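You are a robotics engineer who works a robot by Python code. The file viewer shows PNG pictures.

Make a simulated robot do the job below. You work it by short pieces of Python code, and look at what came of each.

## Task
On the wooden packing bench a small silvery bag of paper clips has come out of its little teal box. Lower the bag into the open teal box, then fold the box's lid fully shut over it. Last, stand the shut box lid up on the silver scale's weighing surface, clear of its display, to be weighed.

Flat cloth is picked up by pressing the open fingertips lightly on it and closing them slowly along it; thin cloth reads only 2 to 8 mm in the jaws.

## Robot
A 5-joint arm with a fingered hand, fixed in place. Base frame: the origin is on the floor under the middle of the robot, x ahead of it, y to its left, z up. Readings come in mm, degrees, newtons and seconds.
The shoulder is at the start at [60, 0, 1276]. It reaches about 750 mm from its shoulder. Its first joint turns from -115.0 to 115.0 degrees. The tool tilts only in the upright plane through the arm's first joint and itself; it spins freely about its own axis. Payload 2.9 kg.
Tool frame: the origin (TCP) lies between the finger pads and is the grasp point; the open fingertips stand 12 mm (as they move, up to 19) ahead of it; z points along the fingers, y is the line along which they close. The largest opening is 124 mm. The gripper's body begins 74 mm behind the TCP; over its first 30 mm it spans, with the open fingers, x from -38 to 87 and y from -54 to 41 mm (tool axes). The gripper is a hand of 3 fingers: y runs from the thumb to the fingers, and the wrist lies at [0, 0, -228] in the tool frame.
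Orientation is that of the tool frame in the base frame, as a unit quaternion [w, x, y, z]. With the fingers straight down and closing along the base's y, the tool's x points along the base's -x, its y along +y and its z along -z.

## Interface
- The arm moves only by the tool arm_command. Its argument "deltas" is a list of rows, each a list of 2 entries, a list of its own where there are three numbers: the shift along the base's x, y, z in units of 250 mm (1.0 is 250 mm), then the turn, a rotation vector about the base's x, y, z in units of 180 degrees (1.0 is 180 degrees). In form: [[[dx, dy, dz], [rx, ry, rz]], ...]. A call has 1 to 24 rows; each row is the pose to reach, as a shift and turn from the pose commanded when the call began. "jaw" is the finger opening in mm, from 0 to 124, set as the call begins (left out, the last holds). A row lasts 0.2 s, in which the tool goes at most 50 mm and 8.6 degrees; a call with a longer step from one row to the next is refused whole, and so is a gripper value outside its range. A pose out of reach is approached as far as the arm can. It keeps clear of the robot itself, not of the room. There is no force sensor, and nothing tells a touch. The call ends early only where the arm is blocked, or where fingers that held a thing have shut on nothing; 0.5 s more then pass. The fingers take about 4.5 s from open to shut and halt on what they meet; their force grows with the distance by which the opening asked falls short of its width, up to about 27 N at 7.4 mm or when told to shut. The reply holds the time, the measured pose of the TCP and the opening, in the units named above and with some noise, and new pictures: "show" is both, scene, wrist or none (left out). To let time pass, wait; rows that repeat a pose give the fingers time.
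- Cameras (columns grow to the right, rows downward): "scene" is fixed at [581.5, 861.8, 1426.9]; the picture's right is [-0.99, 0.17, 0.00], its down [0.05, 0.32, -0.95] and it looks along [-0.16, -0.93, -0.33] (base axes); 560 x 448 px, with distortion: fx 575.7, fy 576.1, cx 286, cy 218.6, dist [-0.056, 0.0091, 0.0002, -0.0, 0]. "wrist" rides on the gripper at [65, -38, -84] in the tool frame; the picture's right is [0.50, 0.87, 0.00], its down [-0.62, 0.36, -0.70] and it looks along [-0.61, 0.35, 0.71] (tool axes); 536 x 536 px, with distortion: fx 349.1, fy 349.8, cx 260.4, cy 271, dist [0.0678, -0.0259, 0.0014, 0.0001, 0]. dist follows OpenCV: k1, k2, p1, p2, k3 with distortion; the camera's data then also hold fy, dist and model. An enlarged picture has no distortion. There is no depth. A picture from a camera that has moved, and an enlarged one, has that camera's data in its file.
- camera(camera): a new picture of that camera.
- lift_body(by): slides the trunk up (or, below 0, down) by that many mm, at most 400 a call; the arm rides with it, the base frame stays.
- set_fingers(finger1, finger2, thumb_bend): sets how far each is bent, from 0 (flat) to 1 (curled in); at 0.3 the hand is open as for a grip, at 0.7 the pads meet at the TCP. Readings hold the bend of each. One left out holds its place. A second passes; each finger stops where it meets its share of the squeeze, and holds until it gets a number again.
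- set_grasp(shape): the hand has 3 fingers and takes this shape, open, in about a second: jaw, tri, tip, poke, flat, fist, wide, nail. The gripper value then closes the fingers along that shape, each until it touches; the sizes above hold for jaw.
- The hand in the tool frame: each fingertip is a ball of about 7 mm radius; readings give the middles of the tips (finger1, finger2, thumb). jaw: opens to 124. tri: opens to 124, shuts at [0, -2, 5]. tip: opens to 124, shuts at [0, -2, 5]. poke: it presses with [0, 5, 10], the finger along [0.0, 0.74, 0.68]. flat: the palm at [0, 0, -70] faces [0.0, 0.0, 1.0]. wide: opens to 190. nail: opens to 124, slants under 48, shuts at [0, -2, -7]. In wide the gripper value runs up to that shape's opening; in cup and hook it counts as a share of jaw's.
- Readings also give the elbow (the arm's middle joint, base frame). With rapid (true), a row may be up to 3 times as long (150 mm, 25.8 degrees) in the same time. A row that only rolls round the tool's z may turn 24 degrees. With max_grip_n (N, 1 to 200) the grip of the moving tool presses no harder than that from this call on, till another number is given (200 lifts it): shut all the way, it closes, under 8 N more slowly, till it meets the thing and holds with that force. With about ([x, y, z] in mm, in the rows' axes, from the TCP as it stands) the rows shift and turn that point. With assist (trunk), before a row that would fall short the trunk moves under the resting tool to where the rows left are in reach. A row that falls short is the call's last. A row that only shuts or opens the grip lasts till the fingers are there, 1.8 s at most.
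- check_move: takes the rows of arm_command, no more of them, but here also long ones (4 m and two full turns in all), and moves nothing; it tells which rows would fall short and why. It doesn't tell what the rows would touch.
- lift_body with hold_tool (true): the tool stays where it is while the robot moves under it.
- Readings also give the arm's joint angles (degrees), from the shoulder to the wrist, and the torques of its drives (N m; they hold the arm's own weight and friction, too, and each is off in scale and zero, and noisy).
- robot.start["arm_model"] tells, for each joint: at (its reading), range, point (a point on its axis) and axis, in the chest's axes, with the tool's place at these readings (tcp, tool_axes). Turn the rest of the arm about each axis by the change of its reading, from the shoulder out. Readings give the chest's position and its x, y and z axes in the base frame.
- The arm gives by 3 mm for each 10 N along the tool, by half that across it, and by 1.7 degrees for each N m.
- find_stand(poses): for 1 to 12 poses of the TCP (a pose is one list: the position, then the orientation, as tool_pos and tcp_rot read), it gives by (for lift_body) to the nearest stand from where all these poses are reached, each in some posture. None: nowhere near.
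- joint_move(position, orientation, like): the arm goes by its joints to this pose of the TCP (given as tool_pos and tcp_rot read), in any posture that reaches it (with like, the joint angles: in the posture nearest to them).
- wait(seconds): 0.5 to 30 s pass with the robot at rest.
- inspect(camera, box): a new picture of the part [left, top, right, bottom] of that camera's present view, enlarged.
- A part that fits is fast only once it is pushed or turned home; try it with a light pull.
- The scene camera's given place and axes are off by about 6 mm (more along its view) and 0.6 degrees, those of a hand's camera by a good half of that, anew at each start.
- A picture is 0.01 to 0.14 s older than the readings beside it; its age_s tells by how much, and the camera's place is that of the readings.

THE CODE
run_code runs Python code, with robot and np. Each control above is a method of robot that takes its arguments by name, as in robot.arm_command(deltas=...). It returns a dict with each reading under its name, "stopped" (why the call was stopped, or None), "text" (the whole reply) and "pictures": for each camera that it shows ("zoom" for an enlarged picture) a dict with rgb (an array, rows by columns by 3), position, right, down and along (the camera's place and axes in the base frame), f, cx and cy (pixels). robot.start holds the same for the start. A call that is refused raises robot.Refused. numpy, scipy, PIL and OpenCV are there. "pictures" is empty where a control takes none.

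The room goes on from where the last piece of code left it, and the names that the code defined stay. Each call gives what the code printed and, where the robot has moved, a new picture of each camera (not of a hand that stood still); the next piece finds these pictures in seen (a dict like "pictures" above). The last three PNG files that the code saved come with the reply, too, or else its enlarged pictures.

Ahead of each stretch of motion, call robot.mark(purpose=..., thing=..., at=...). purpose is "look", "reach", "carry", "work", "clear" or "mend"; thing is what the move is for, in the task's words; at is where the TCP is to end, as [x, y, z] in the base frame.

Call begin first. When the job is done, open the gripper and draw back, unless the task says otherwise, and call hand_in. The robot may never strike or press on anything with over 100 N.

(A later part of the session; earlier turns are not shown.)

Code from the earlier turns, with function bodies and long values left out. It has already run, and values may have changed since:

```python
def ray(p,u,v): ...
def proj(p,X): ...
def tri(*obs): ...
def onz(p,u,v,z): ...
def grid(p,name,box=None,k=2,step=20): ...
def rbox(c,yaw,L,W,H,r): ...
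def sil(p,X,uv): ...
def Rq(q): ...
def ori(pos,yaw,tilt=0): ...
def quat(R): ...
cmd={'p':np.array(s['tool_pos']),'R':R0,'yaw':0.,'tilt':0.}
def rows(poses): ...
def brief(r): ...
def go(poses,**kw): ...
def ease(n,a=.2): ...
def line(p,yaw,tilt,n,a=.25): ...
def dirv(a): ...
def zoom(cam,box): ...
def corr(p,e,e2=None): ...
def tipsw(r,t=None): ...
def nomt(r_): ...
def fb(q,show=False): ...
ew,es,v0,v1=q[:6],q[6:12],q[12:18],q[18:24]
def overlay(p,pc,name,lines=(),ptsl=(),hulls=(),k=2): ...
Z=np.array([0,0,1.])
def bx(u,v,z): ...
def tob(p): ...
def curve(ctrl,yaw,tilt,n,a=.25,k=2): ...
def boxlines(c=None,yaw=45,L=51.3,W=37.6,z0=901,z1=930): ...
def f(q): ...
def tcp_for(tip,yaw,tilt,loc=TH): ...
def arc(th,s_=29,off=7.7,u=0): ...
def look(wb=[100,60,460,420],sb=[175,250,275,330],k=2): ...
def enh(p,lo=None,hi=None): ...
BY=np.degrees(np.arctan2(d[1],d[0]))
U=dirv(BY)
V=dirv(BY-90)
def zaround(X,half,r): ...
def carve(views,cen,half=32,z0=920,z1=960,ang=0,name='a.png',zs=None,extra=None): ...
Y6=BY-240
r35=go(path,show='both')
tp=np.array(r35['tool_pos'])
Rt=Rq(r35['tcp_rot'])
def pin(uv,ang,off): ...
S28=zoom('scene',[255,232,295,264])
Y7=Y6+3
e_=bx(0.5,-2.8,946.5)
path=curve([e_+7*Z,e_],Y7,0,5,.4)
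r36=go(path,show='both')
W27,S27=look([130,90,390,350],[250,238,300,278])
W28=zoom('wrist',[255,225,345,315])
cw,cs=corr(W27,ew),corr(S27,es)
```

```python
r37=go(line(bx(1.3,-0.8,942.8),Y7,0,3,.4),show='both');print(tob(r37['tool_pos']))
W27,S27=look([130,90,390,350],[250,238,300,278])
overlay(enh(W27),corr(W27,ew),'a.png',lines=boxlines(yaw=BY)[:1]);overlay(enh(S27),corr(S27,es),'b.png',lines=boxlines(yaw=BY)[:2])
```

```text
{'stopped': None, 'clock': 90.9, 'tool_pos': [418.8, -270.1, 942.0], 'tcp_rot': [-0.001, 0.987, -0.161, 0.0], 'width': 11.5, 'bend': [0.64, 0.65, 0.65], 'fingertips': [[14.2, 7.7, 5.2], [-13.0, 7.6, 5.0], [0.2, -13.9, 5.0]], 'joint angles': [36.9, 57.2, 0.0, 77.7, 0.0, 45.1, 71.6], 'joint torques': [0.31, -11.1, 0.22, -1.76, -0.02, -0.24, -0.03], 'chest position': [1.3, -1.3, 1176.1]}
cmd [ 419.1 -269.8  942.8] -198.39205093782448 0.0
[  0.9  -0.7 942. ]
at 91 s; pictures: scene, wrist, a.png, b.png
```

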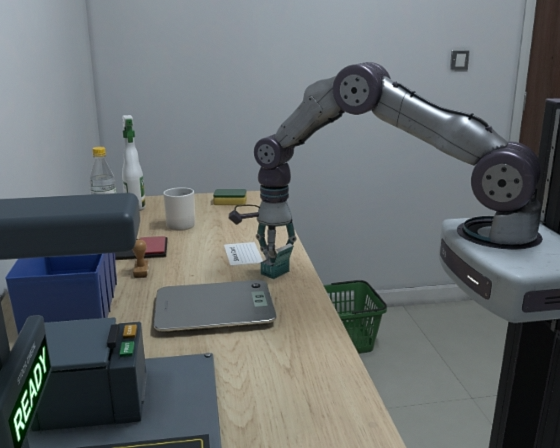

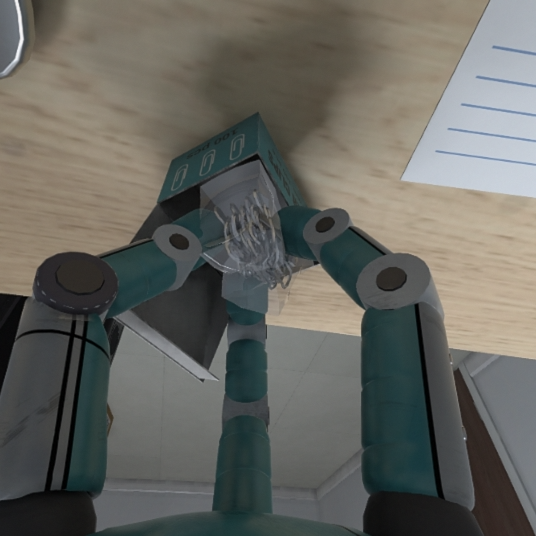

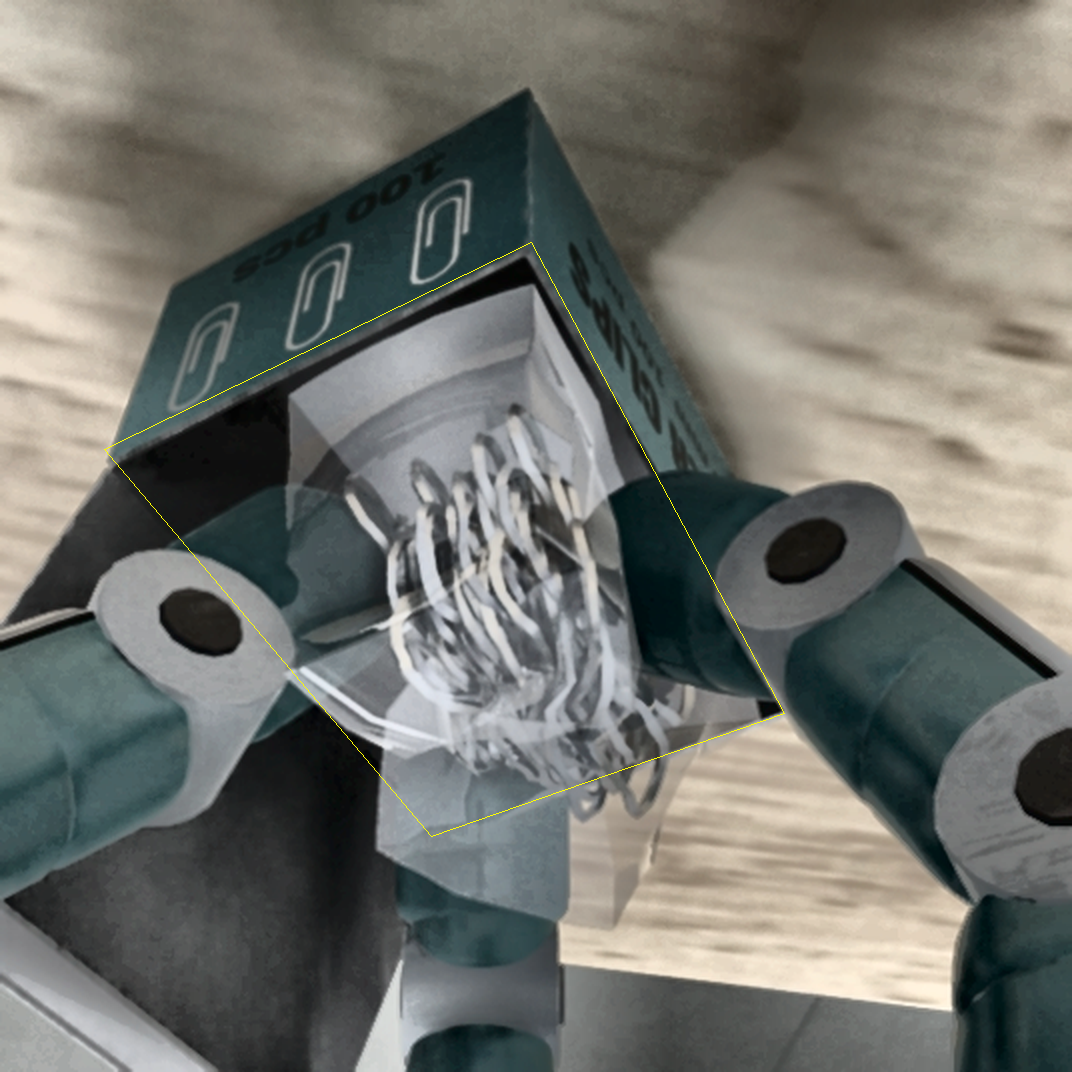

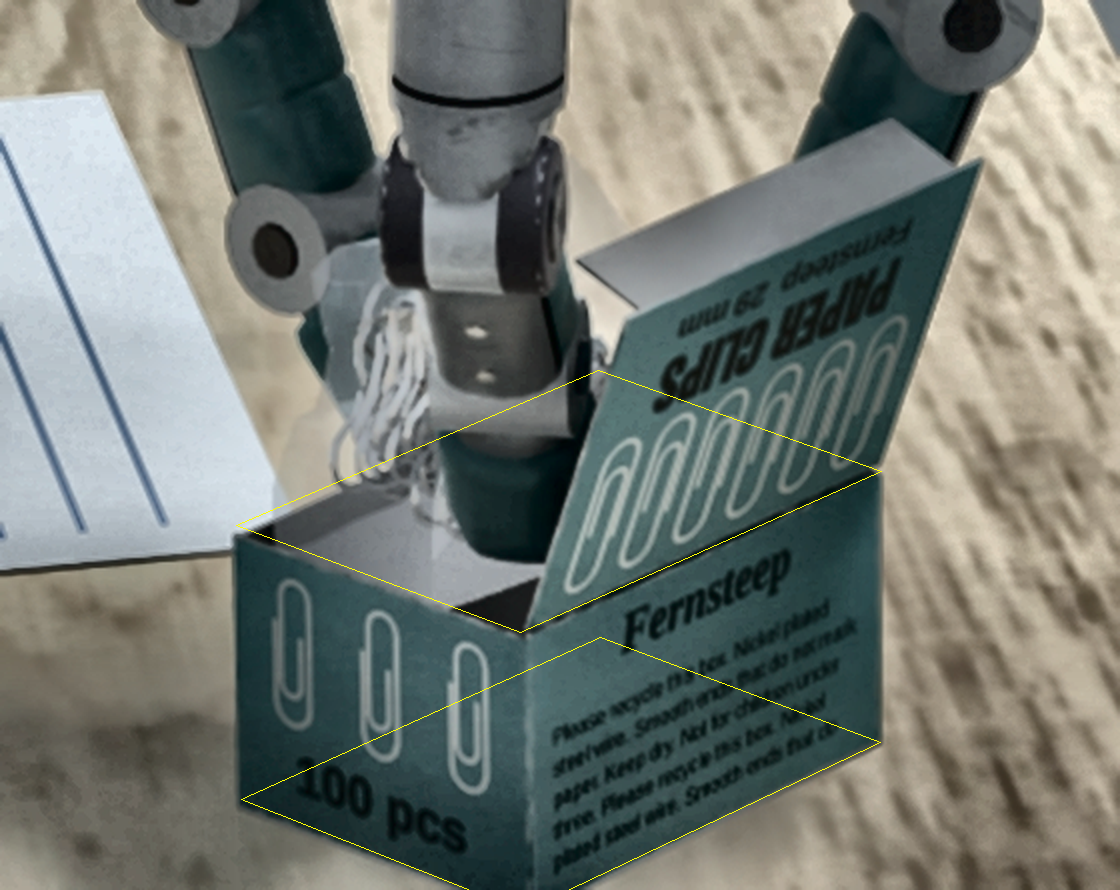

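```python
robot.mark(purpose='clear',thing='bag of paper clips',at=(cmd['p']+1.5*Z).tolist())
r38=go([(cmd['p']+dz*Z,Y7,0) for dz in (.8,1.2,1.4,1.5)],jaw=31,show='both');print(tob(r38['tool_pos']))
```

```text
{'stopped': None, 'clock': 92.1, 'tool_pos': [418.8, -269.5, 945.6], 'tcp_rot': [-0.001, 0.987, -0.161, 0.0], 'width': 31.5, 'bend': [0.6, 0.6, 0.6], 'fingertips': [[18.4, 10.5, 4.9], [-19.2, 10.3, 5.6], [0.1, -22.2, 4.5]], 'joint angles': [36.9, 56.9, 0.0, 77.8, 0.0, 45.3, 71.6], 'joint torques': [0.05, -10.79, 0.17, -1.75, 0.02, -0.08, 0.01], 'chest position': [1.3, -1.2, 1176.1]}
cmd [ 419.1 -269.8  944.3] -198.39205093782448 0
[  1.3  -1.2 945.6]
at 92 s; pictures: scene, wrist
```

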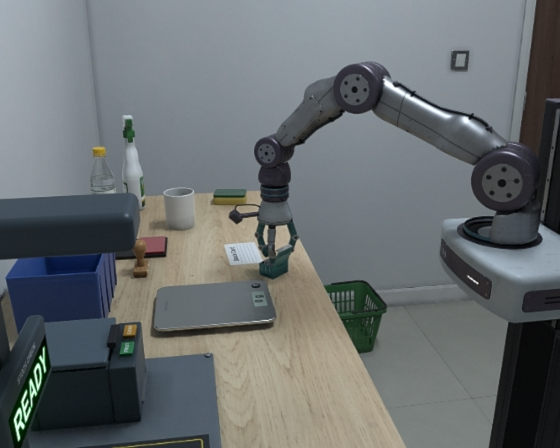

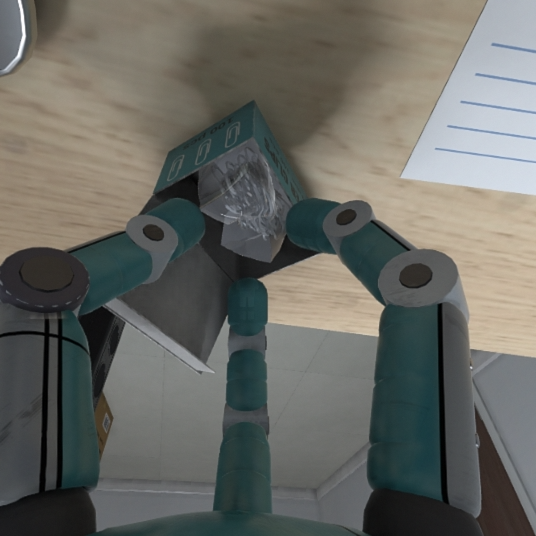

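```python
W27,S27=look([130,90,390,350],[246,236,306,284])
overlay(enh(W27),corr(W27,ew),'a.png',lines=boxlines(yaw=BY)[:1]);overlay(enh(S27),corr(S27,es),'b.png',lines=boxlines(yaw=BY)[:2])
```

```text
at 92 s; pictures: a.png, b.png
```

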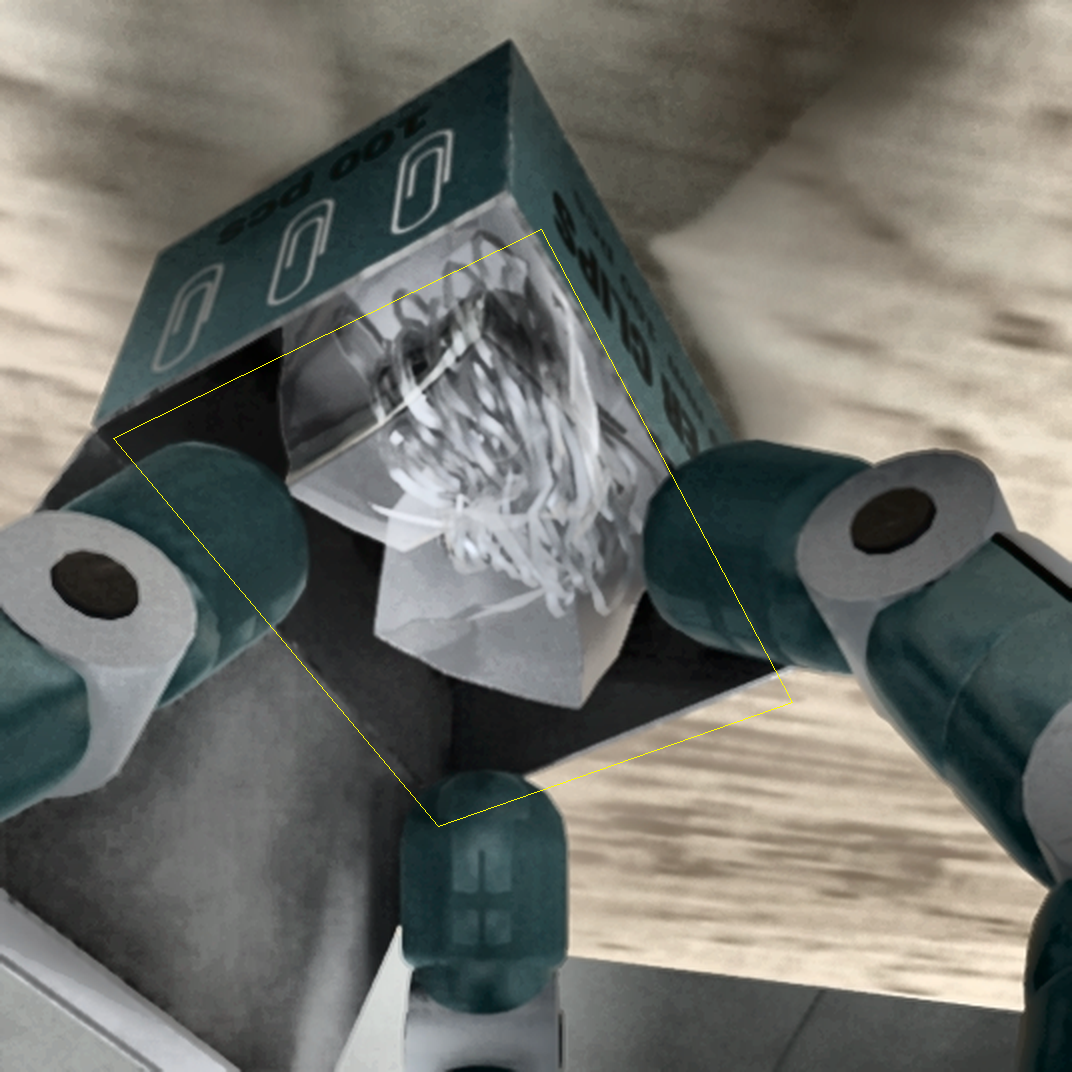

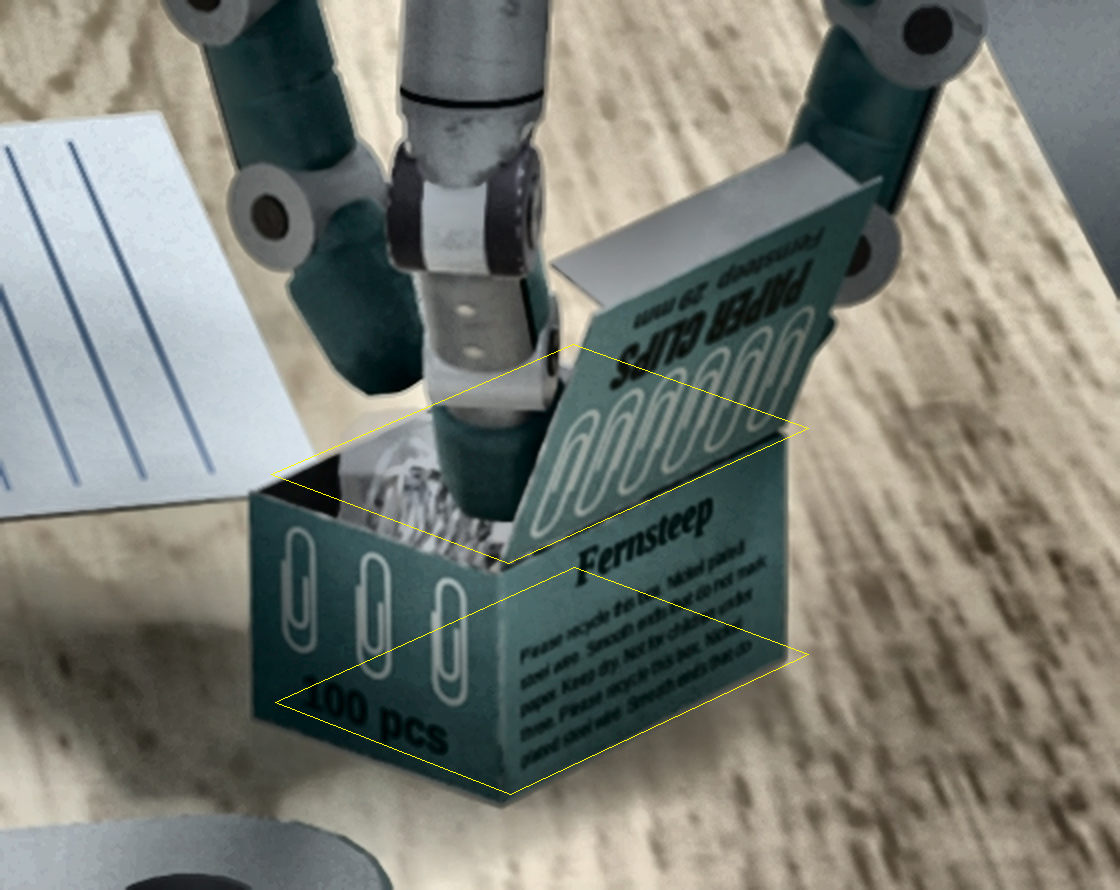

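```python
cw,cs=corr(W27,ew),corr(S27,es);Q={}
for n_,a,c in [('A',(254,95),(124,245)),('B',(44,214),(249,287)),('Ab',(255,20),(126,358)),('Bb',(79,126),(250,403))]:
    x,e=tri((cw,*a),(cs,*c));Q[n_]=x;print(n_,x,tob(x),e)
print(onz(cs,393,329,901),onz(cs,250,403,901),onz(cs,126,358,901))
Wp=cw
robot.mark(purpose='reach',thing="box's lid",at=bx(3,-30,958).tolist())
r39=go(curve([cmd['p']+6*V+2*U+10*Z,bx(3,5,990)],Y7,0,6,.4),show='both');print(tob(r39['tool_pos']))
W29,S29=look([150,20,330,200],[250,240,300,280]);grid(enh(W29),'a.png');grid(enh(S29),'b.png')
```

```text
A [ 452.9 -267.1  929.5] [ 29.4  18.2 929.5] [0.5, 0.5]
B [ 427.8 -238.6  929.8] [ 27.6 -19.7 929.8] [0.5, 0.5]
Ab [ 452.8 -267.   900.8] [ 29.4  18.1 900.8] [0.6, 0.6]
Bb [ 427.8 -238.8  900.6] [ 27.5 -19.6 900.6] [0.5, 0.5]
[ 389.4 -271.8  901. ] [ 428.4 -237.5  901. ] [ 453.4 -266.2  901. ]
{'stopped': None, 'clock': 93.7, 'tool_pos': [424.4, -272.7, 989.7], 'tcp_rot': [-0.001, 0.987, -0.161, 0.0], 'width': 31.5, 'bend': [0.6, 0.6, 0.6], 'fingertips': [[18.4, 10.5, 4.9], [-19.2, 10.3, 5.6], [0.1, -22.2, 4.5]], 'joint angles': [36.9, 52.5, 0.0, 74.4, 0.0, 53.1, 71.6], 'joint torques': [0.49, -10.7, 0.12, -1.94, -0.01, -0.24, -0.06], 'chest position': [1.3, -1.2, 1176.1]}
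cmd [ 424.  -273.3  990. ] -198.39205093782448 0.0
[  3.7   4.8 989.7]
at 94 s; pictures: scene, wrist, a.png, b.png
```

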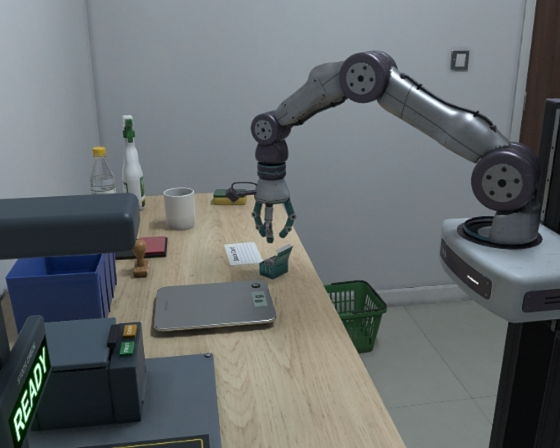

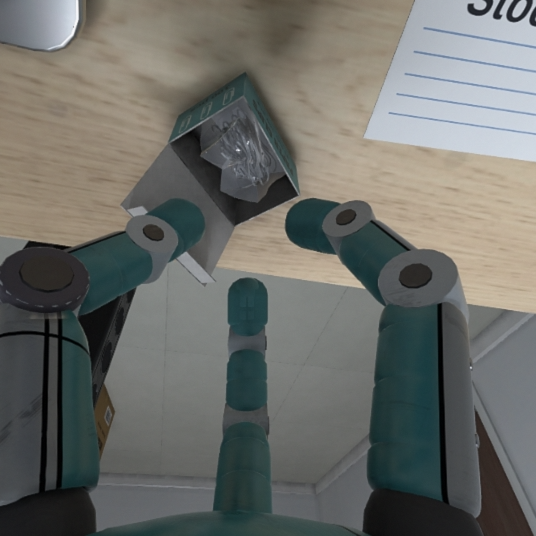

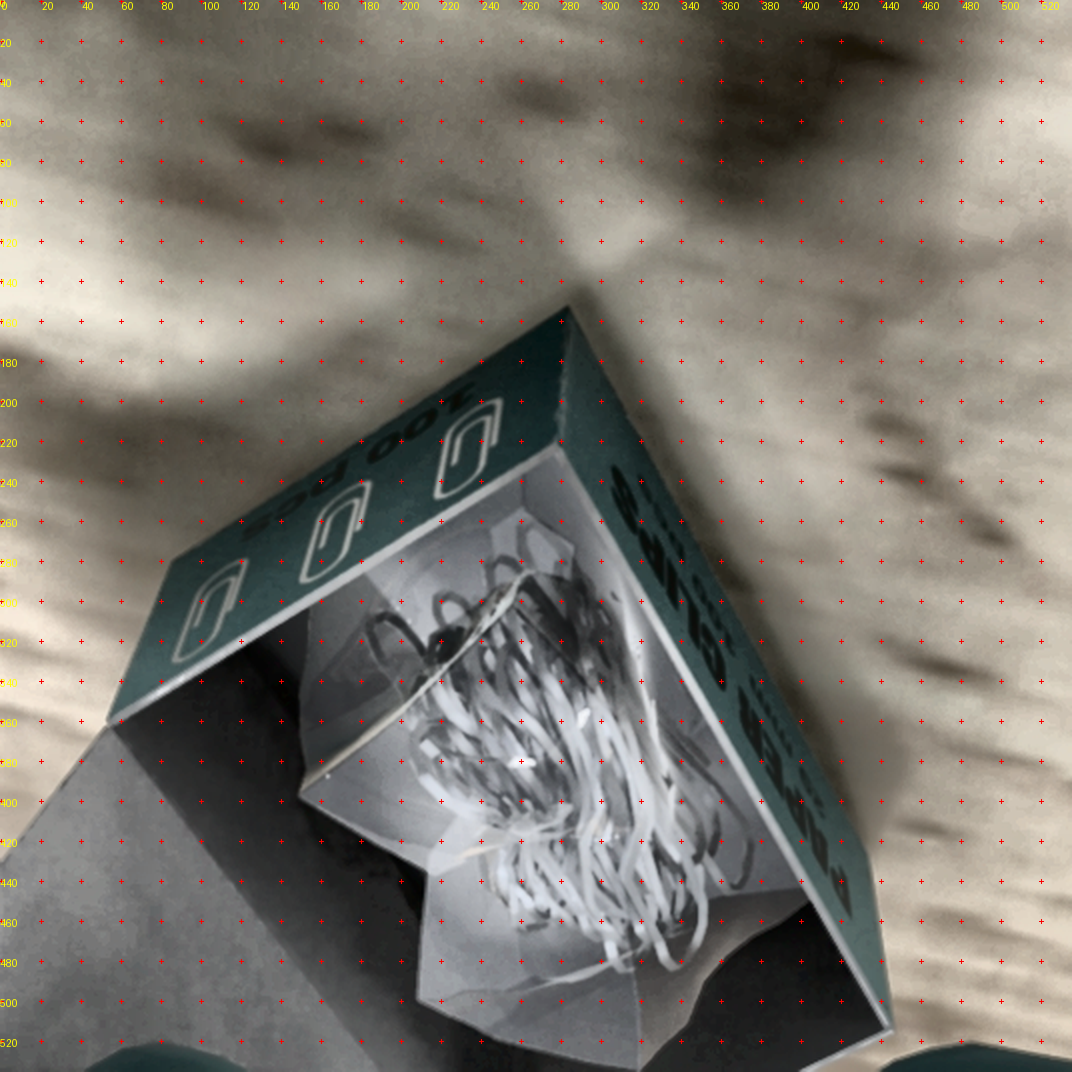

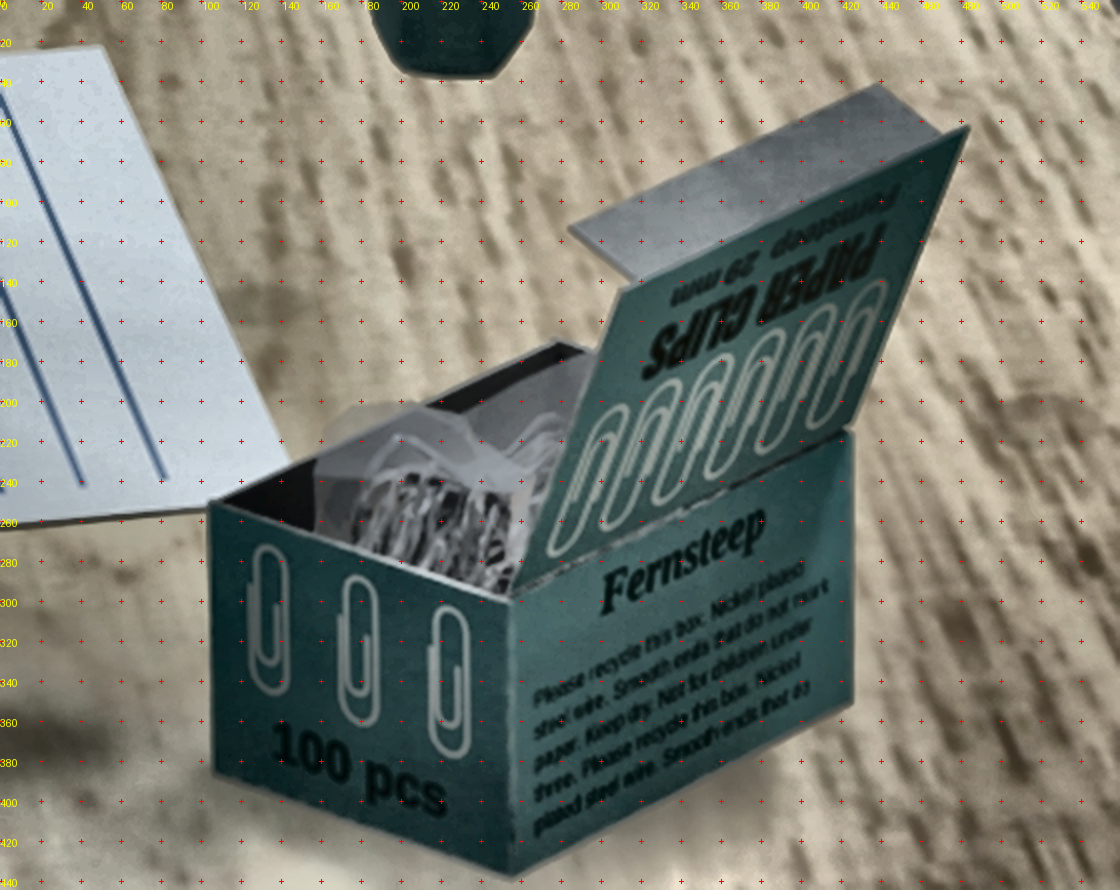

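```python
cw,cs=corr(W29,ew),corr(S29,es);Q={}
for n_,a,c in [('A',(278,220),(103,249)),('B',(52,360),(254,299)),('D',(447,515),(278,169)),('Ab',(284,151),(105,385)),('Bb',(85,279),(255,438))]:
    x,e=tri((cw,*a),(cs,*c));Q[n_]=x;print(n_,x,e)
BC=(Q['B']+Q['D'])/2*[1,1,0];d=Q['A']-Q['D'];BY=np.degrees(np.arctan2(d[1],d[0]));print(BC,BY)
U=dirv(BY);V=dirv(BY-90);M=np.stack([U,V,Z],1)
w39=corr(r39['pictures']['wrist'],ew)
print('LB',tob(tri((w39,121,205),(cs,309,144))[0]),'LC',tob(tri((w39,205,286),(cs,484,62))[0]))
for n_,a,b in [('A',(278,220),(254,95)),('B',(52,360),(44,214)),('peak',(319,534),(290,354)),('p6',(207,499),(187,317)),('top+U-V',(149,397),(144,246)),('clip',(333,483),(300,306)),('mid',(213,436),(200,275))]:
    x,e=tri((cw,*a),(Wp,*b));print(n_,tob(x),e)
for a,c in [((308,300),(157,232)),((318,340),(173,205)),((337,405),(212,201)),((262,283),(196,217))]:
    x,e=tri((cw,*a),(cs,*c));print(tob(x),e)
```

```text
A [ 453.1 -265.9  930.3] [0.6, 0.6]
B [ 427.9 -237.4  930.6] [0.5, 0.5]
D [ 414.1 -300.2  929.9] [0.6, 0.6]
Ab [ 453.2 -265.9  901.5] [0.6, 0.6]
Bb [ 428.  -237.5  901.6] [0.5, 0.5]
[ 421.  -268.8    0. ] 41.33121391664181
LB [ 25.7 -32.7 966. ] LC [-26.  -32.6 965.8]
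A [ 26.2  19.9 933.5] [0.6, 0.6]
B [ 24.  -20.5 927.2] [0.6, 0.6]
peak [-17.1   1.4 934.3] [1.0, 1.0]
p6 [ -8.8 -15.9 922.4] [0.7, 0.7]
top+U-V [ 13.5  -9.2 931.2] [1.5, 1.5]
clip [-14.5   5.3 926.1] [0.8, 0.8]
mid [  3.7  -4.7 931. ] [1.3, 1.3]
[ 14.3  16.6 930.2] [0.3, 0.3]
[ 10.4  15.9 934.6] [0.4, 0.4]
[  0.7  13.6 933.2] [0.3, 0.3]
[ 16.7  10.1 933.8] [4.9, 4.9]
at 94 s; pictures: none, as the robot has not moved
```

```python
Y8=BY-240
TH=np.array([-0.2,-45.,4.8])
p1=tcp_for(bx(7,18,946),Y8,0,TH)
robot.mark(purpose='mend',thing='bag of paper clips',at=tcp_for(bx(6,8,931),Y8,0,TH)[0].tolist())
path=curve([p1[0]+22*Z,p1[0]],Y8,0,9,.35)+[tcp_for(bx(*x),Y8,0,TH) for x in [(7,18,942),(7,17,939),(7,14.5,937.6),(7,12,935.8),(6.7,10,933.6),(6.3,8.6,931.8),(6,8,931)]]
r40=go(path,jaw=76,show='both');print([tob(t) for t in tipsw(r40)])
W29,S29=look([0,70,260,330],[250,240,300,280]);grid(enh(W29),'a.png');overlay(enh(S29),corr(S29,es),'b.png',lines=boxlines(yaw=BY)[1:2])
```

```text
{'stopped': None, 'clock': 97.3, 'tool_pos': [418.1, -314.3, 935.6], 'tcp_rot': [-0.001, 0.987, -0.161, 0.0], 'width': 76.0, 'bend': [0.45, 0.45, 0.46], 'fingertips': [[39.8, 22.2, 5.0], [-38.8, 21.8, 5.0], [0.4, -45.5, 5.1]], 'joint angles': [41.4, 63.0, 0.0, 65.5, 0.0, 51.4, 67.2], 'joint torques': [0.54, -10.58, 0.12, -1.83, 0.0, -0.23, -0.06], 'chest position': [1.2, -1.5, 1176.1]}
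cmd [ 416.6 -313.5  935.8] -198.66878608335819 0
[array([-31.4,  77.8, 930.5]), array([-70.6,   9.6, 930.6]), array([  7.3,   9.7, 930.6])]
at 97 s; pictures: scene, wrist, a.png, b.png
```

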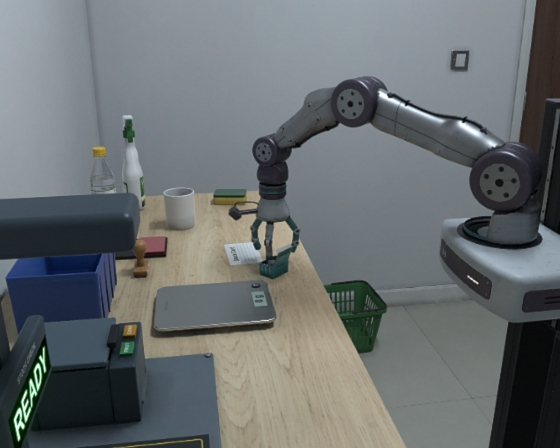

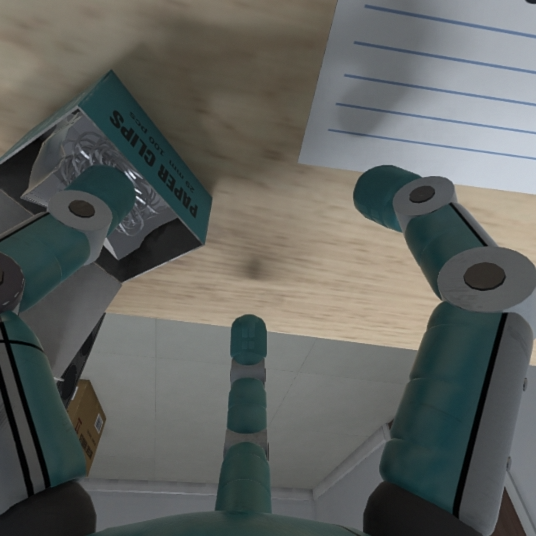

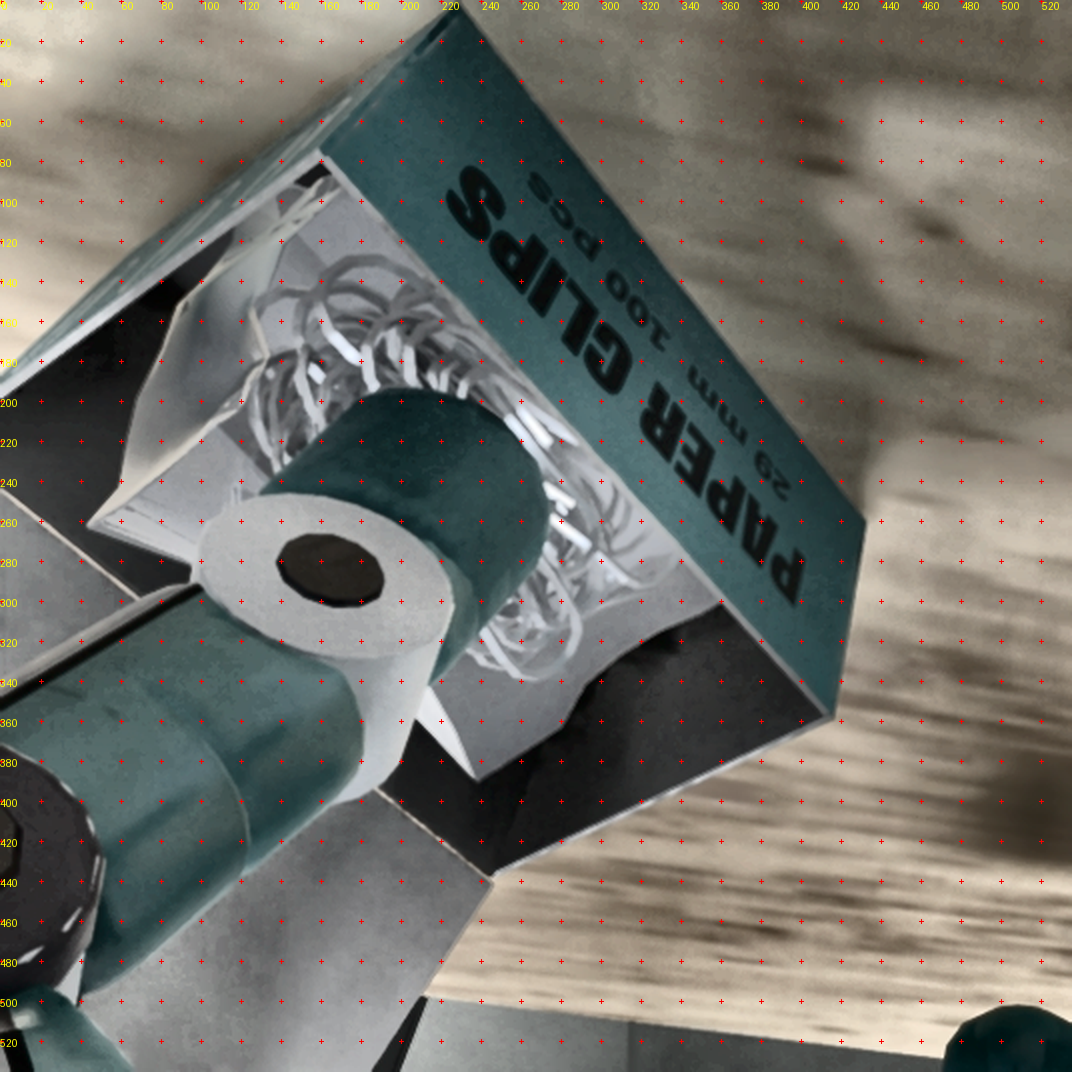

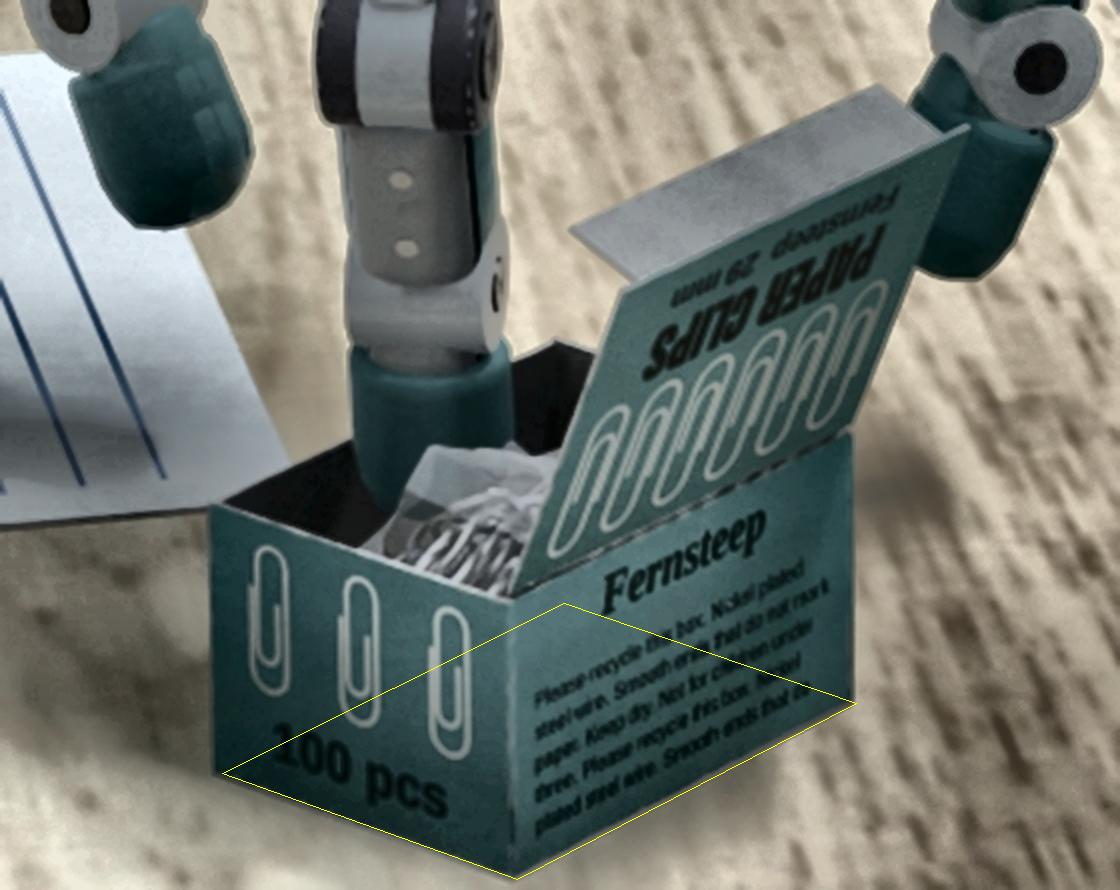

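```python
cw,cs=corr(W29,ew),corr(S29,es);Q={}
for n_,a,c in [('A',(160,72),(105,252)),('C',(247,438),(426,216)),('D',(417,359),(278,170)),('Ab',(229,0),(107,387))]:
    x,e=tri((cw,*a),(cs,*c));Q[n_]=x;print(n_,tob(x),e)
for z in (922,926,930,934): print(z,'peak',tob(onz(cw,238,390,z)),'+U-V',tob(onz(cw,44,261,z)),'lobe',tob(onz(cs,217,223,z)),tob(onz(cs,255,222,z)))
print(tob(tri((cw,118,243),(cs,217,223))[0]),tri((cw,118,243),(cs,217,223))[1]);Wp=cw
```

```text
A [ 24.7  20.  928.8] [0.3, 0.3]
C [-26.9 -17.4 929.1] [0.1, 0.1]
D [-26.8  20.1 928.9] [0.3, 0.3]
Ab [ 24.8  19.9 900.4] [0.4, 0.4]
922 peak [-21.5 -16.9 922. ] +U-V [ 13.4 -22.8 922. ] lobe [-10.7  22.7 922. ] [-15.9  17.2 922. ]
926 peak [-19.3 -13.1 926. ] +U-V [ 14.  -18.7 926. ] lobe [ -3.8  16.6 926. ] [ -8.9  11.2 926. ]
930 peak [-17.2  -9.4 930. ] +U-V [ 14.7 -14.8 930. ] lobe [  3.1  10.6 930. ] [ -1.9   5.2 930. ]
934 peak [-15.   -5.6 934. ] +U-V [ 15.5 -10.8 934. ] lobe [  9.9   4.6 934. ] [  5.   -0.8 934. ]
[ 12.9   2.  935.8] [0.1, 0.1]
at 97 s; pictures: none, as the robot has not moved
```

```python
path=[tcp_for(bx(*x),Y8,0,TH) for x in [(6,7.6,933),(6.3,6.5,938),(7,4,943),(8,1,945),(8.5,-.5,945)]]
r41=go(path,show='both');print([tob(t) for t in tipsw(r41)])
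W29,S29=look([0,70,260,330],[250,240,300,280]);grid(enh(W29),'a.png');grid(enh(S29),'b.png')
```

```text
{'stopped': None, 'clock': 98.6, 'tool_pos': [412.9, -306.1, 950.9], 'tcp_rot': [-0.001, 0.987, -0.161, 0.0], 'width': 76.0, 'bend': [0.45, 0.45, 0.46], 'fingertips': [[39.8, 22.2, 5.0], [-38.8, 21.8, 5.0], [0.4, -45.5, 5.1]], 'joint angles': [40.9, 59.5, 0.0, 69.9, 0.0, 50.6, 67.6], 'joint torques': [0.5, -10.81, 0.24, -2.3, 0.01, -0.06, -0.04], 'chest position': [1.3, -1.4, 1176.1]}
cmd [ 412.8 -305.5  949.8] -198.66878608335819 0
[array([-29.9,  68.2, 945.8]), array([-69. ,   0. , 945.9]), array([  8.8,   0.2, 945.9])]
at 99 s; pictures: scene, wrist, a.png, b.png
```

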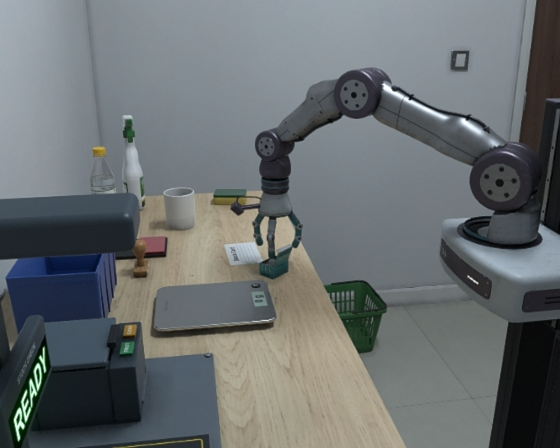

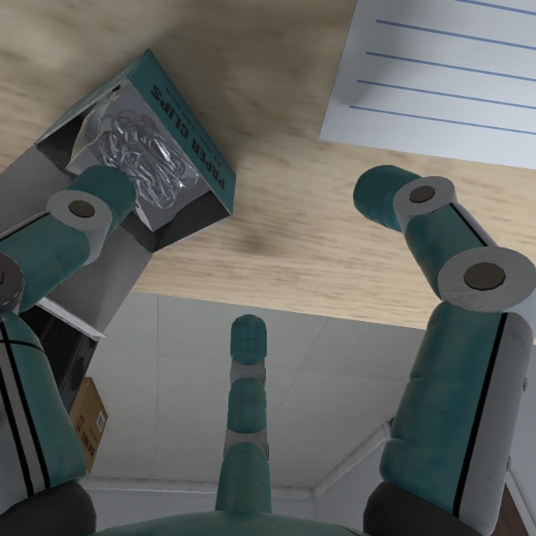

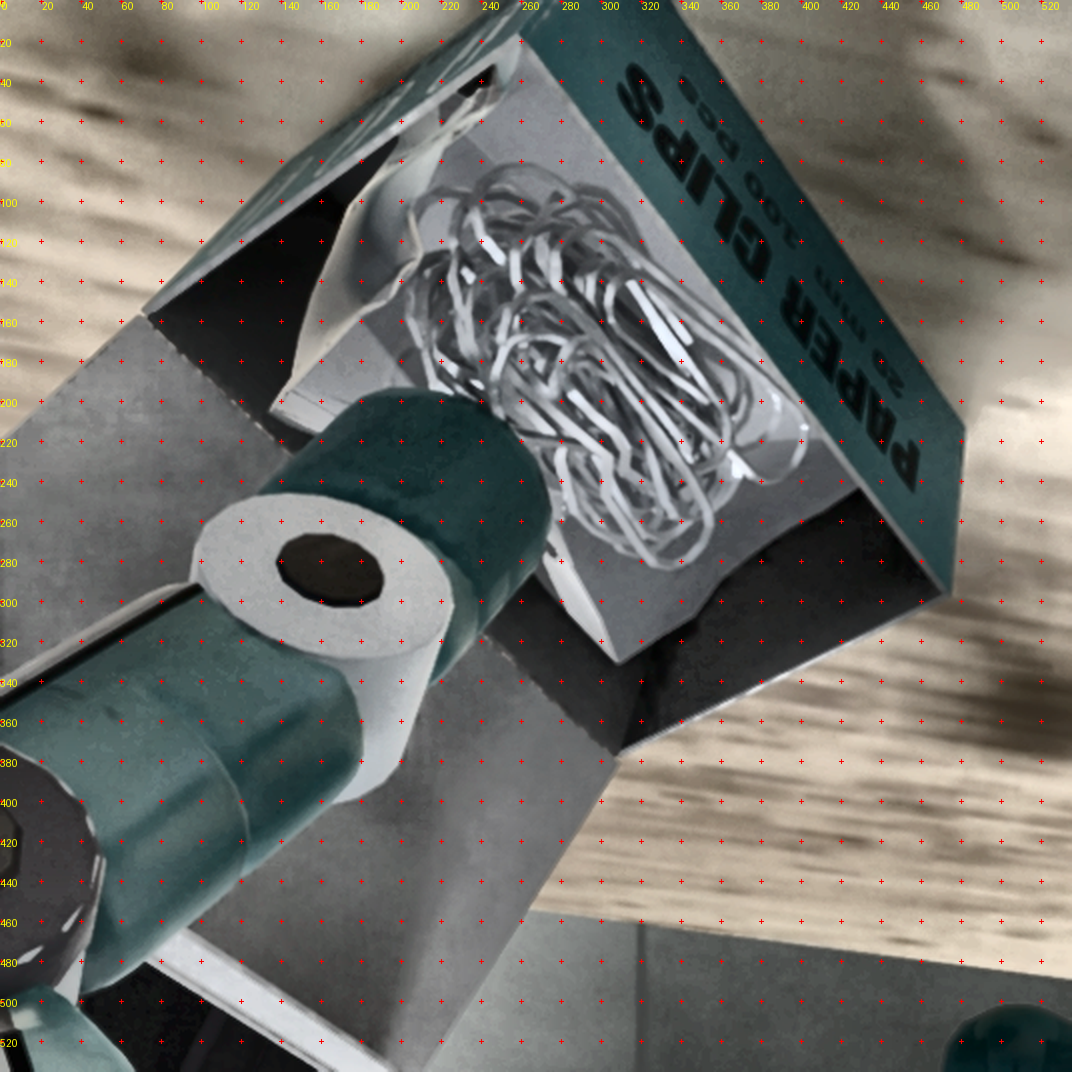

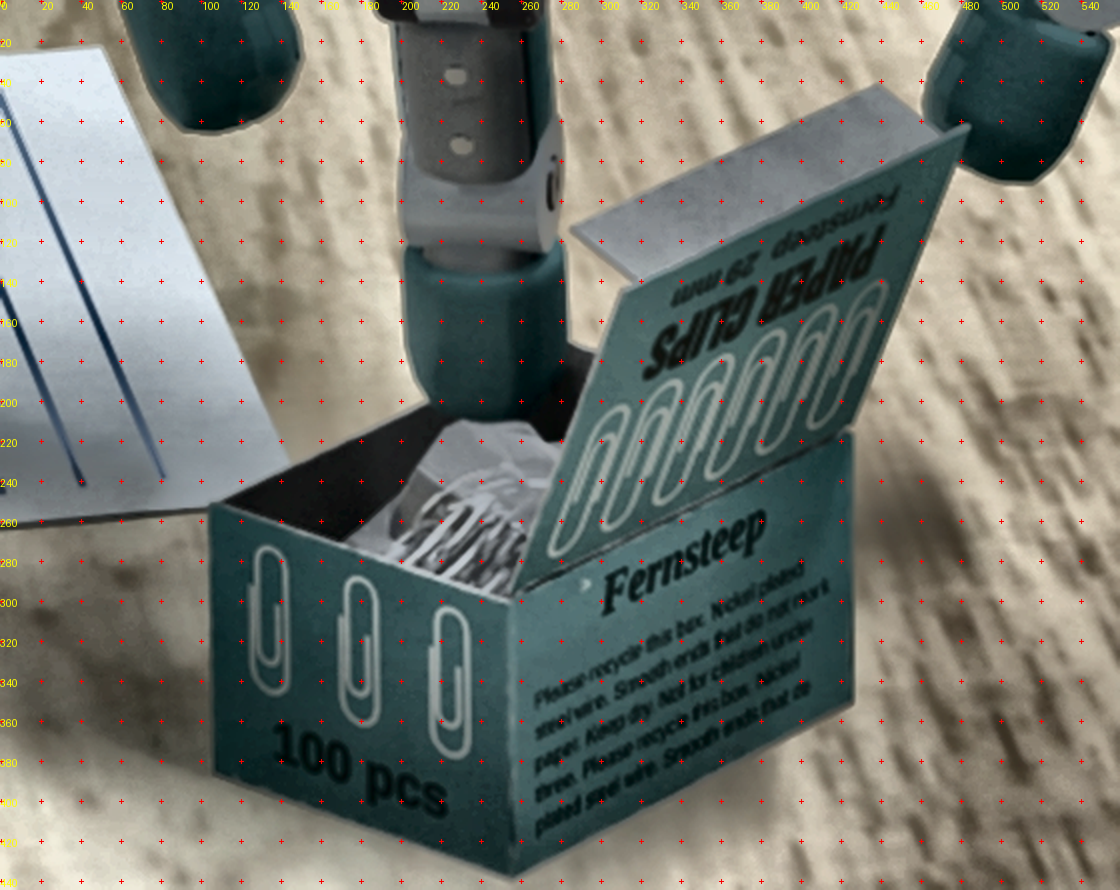

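```python
path=[tcp_for(bx(*x),Y8,0,TH) for x in [(8.5,-1.2,943.5),(8.5,-1.8,941),(8.5,-1.8,938.5),(8.3,-1.2,936.3),(8,-.6,935)]]
r42=go(path,show='both');print([tob(t) for t in tipsw(r42)])
W29,S29=look([0,70,260,330],[255,245,295,277]);grid(enh(W29),'a.png');grid(enh(S29),'b.png')
```

```text
{'stopped': None, 'clock': 100.4, 'tool_pos': [412.9, -305.0, 941.4], 'tcp_rot': [-0.001, 0.987, -0.161, 0.0], 'width': 76.0, 'bend': [0.45, 0.45, 0.46], 'fingertips': [[39.8, 22.2, 5.0], [-38.8, 21.8, 5.0], [0.4, -45.5, 5.1]], 'joint angles': [40.9, 60.7, 0.0, 69.9, 0.0, 49.4, 67.6], 'joint torques': [0.53, -10.81, 0.22, -1.76, 0.0, -0.27, -0.06], 'chest position': [1.2, -1.4, 1176.1]}
cmd [ 412.4 -305.8  939.8] -198.66878608335819 0
[array([-29.2,  67.4, 936.3]), array([-68.3,  -0.8, 936.4]), array([  9.6,  -0.7, 936.4])]
at 101 s; pictures: scene, wrist, a.png, b.png
```

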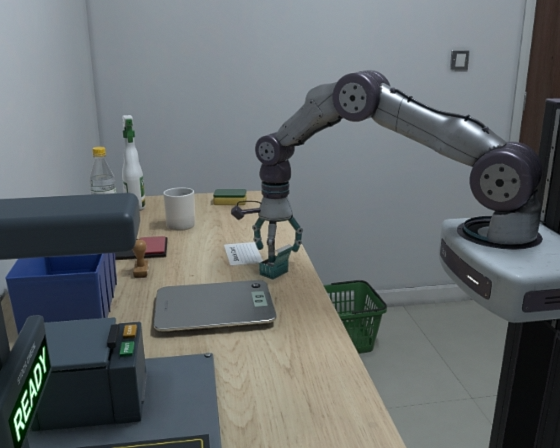

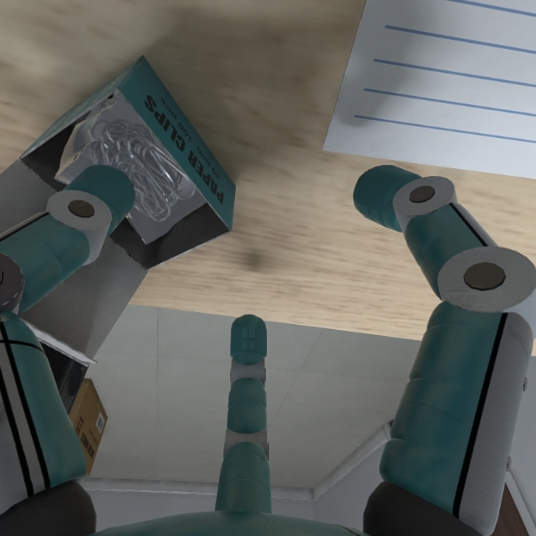

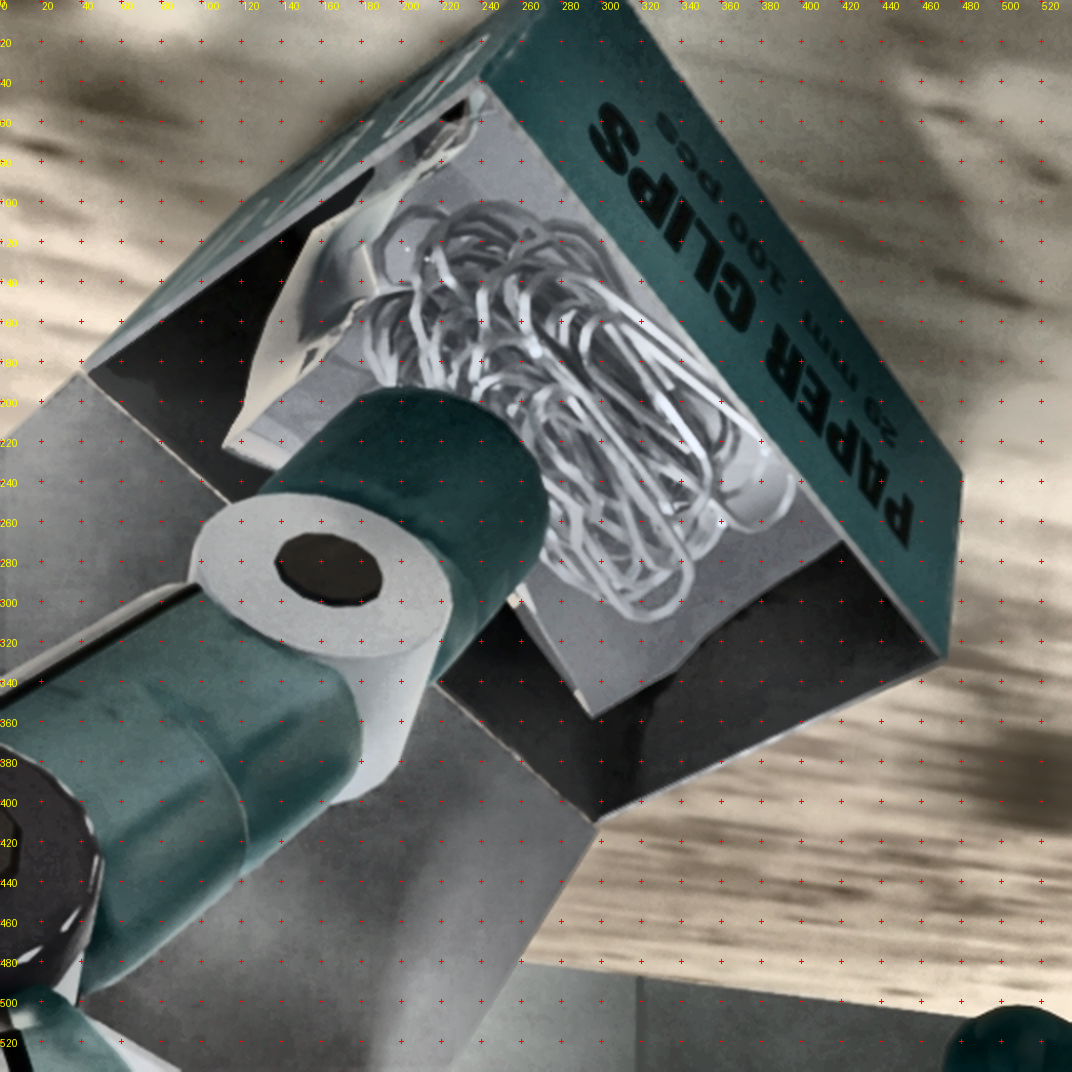

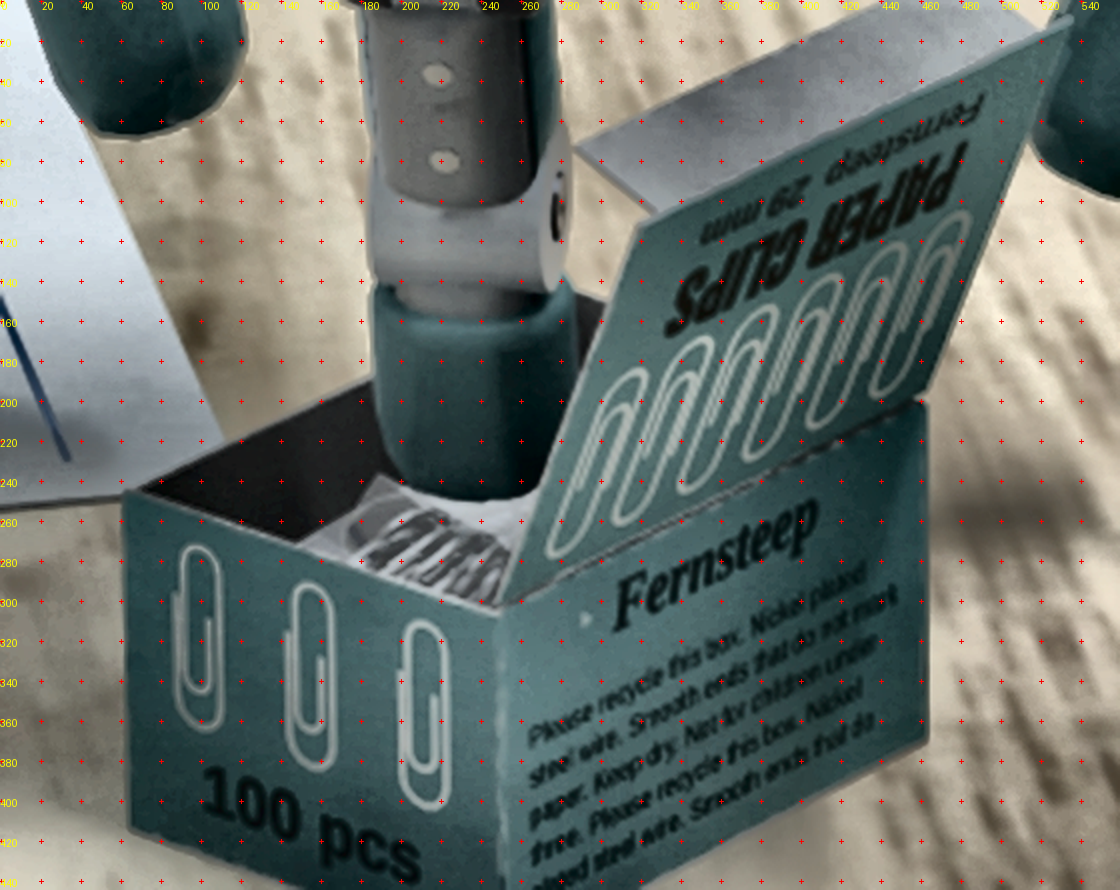

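```python
path=[tcp_for(bx(*x),Y8,0,TH) for x in [(7.7,-.6,934),(7,-.6,932.2),(6.3,-.6,930.3),(6,-.6,929)]]
r43=go(path,show='both');print([tob(t) for t in tipsw(r43)])
W29,S29=look([0,70,260,330],[255,247,295,279]);grid(enh(W29),'a.png');grid(enh(S29),'b.png')
```

```text
{'stopped': None, 'clock': 101.8, 'tool_pos': [410.9, -307.5, 935.3], 'tcp_rot': [-0.001, 0.987, -0.161, 0.0], 'width': 76.0, 'bend': [0.45, 0.45, 0.46], 'fingertips': [[39.8, 22.2, 5.0], [-38.8, 21.8, 5.0], [0.4, -45.5, 5.1]], 'joint angles': [41.2, 61.4, 0.0, 69.9, 0.0, 48.7, 67.4], 'joint torques': [0.27, -10.71, 0.24, -1.76, 0.0, -0.27, -0.02], 'chest position': [1.2, -1.4, 1176.1]}
cmd [ 410.9 -307.1  933.8] -198.66878608335819 0
[array([-32.3,  67.9, 930.2]), array([-71.5,  -0.2, 930.3]), array([  6.4,  -0.1, 930.3])]
at 102 s; pictures: scene, wrist, a.png, b.png
```

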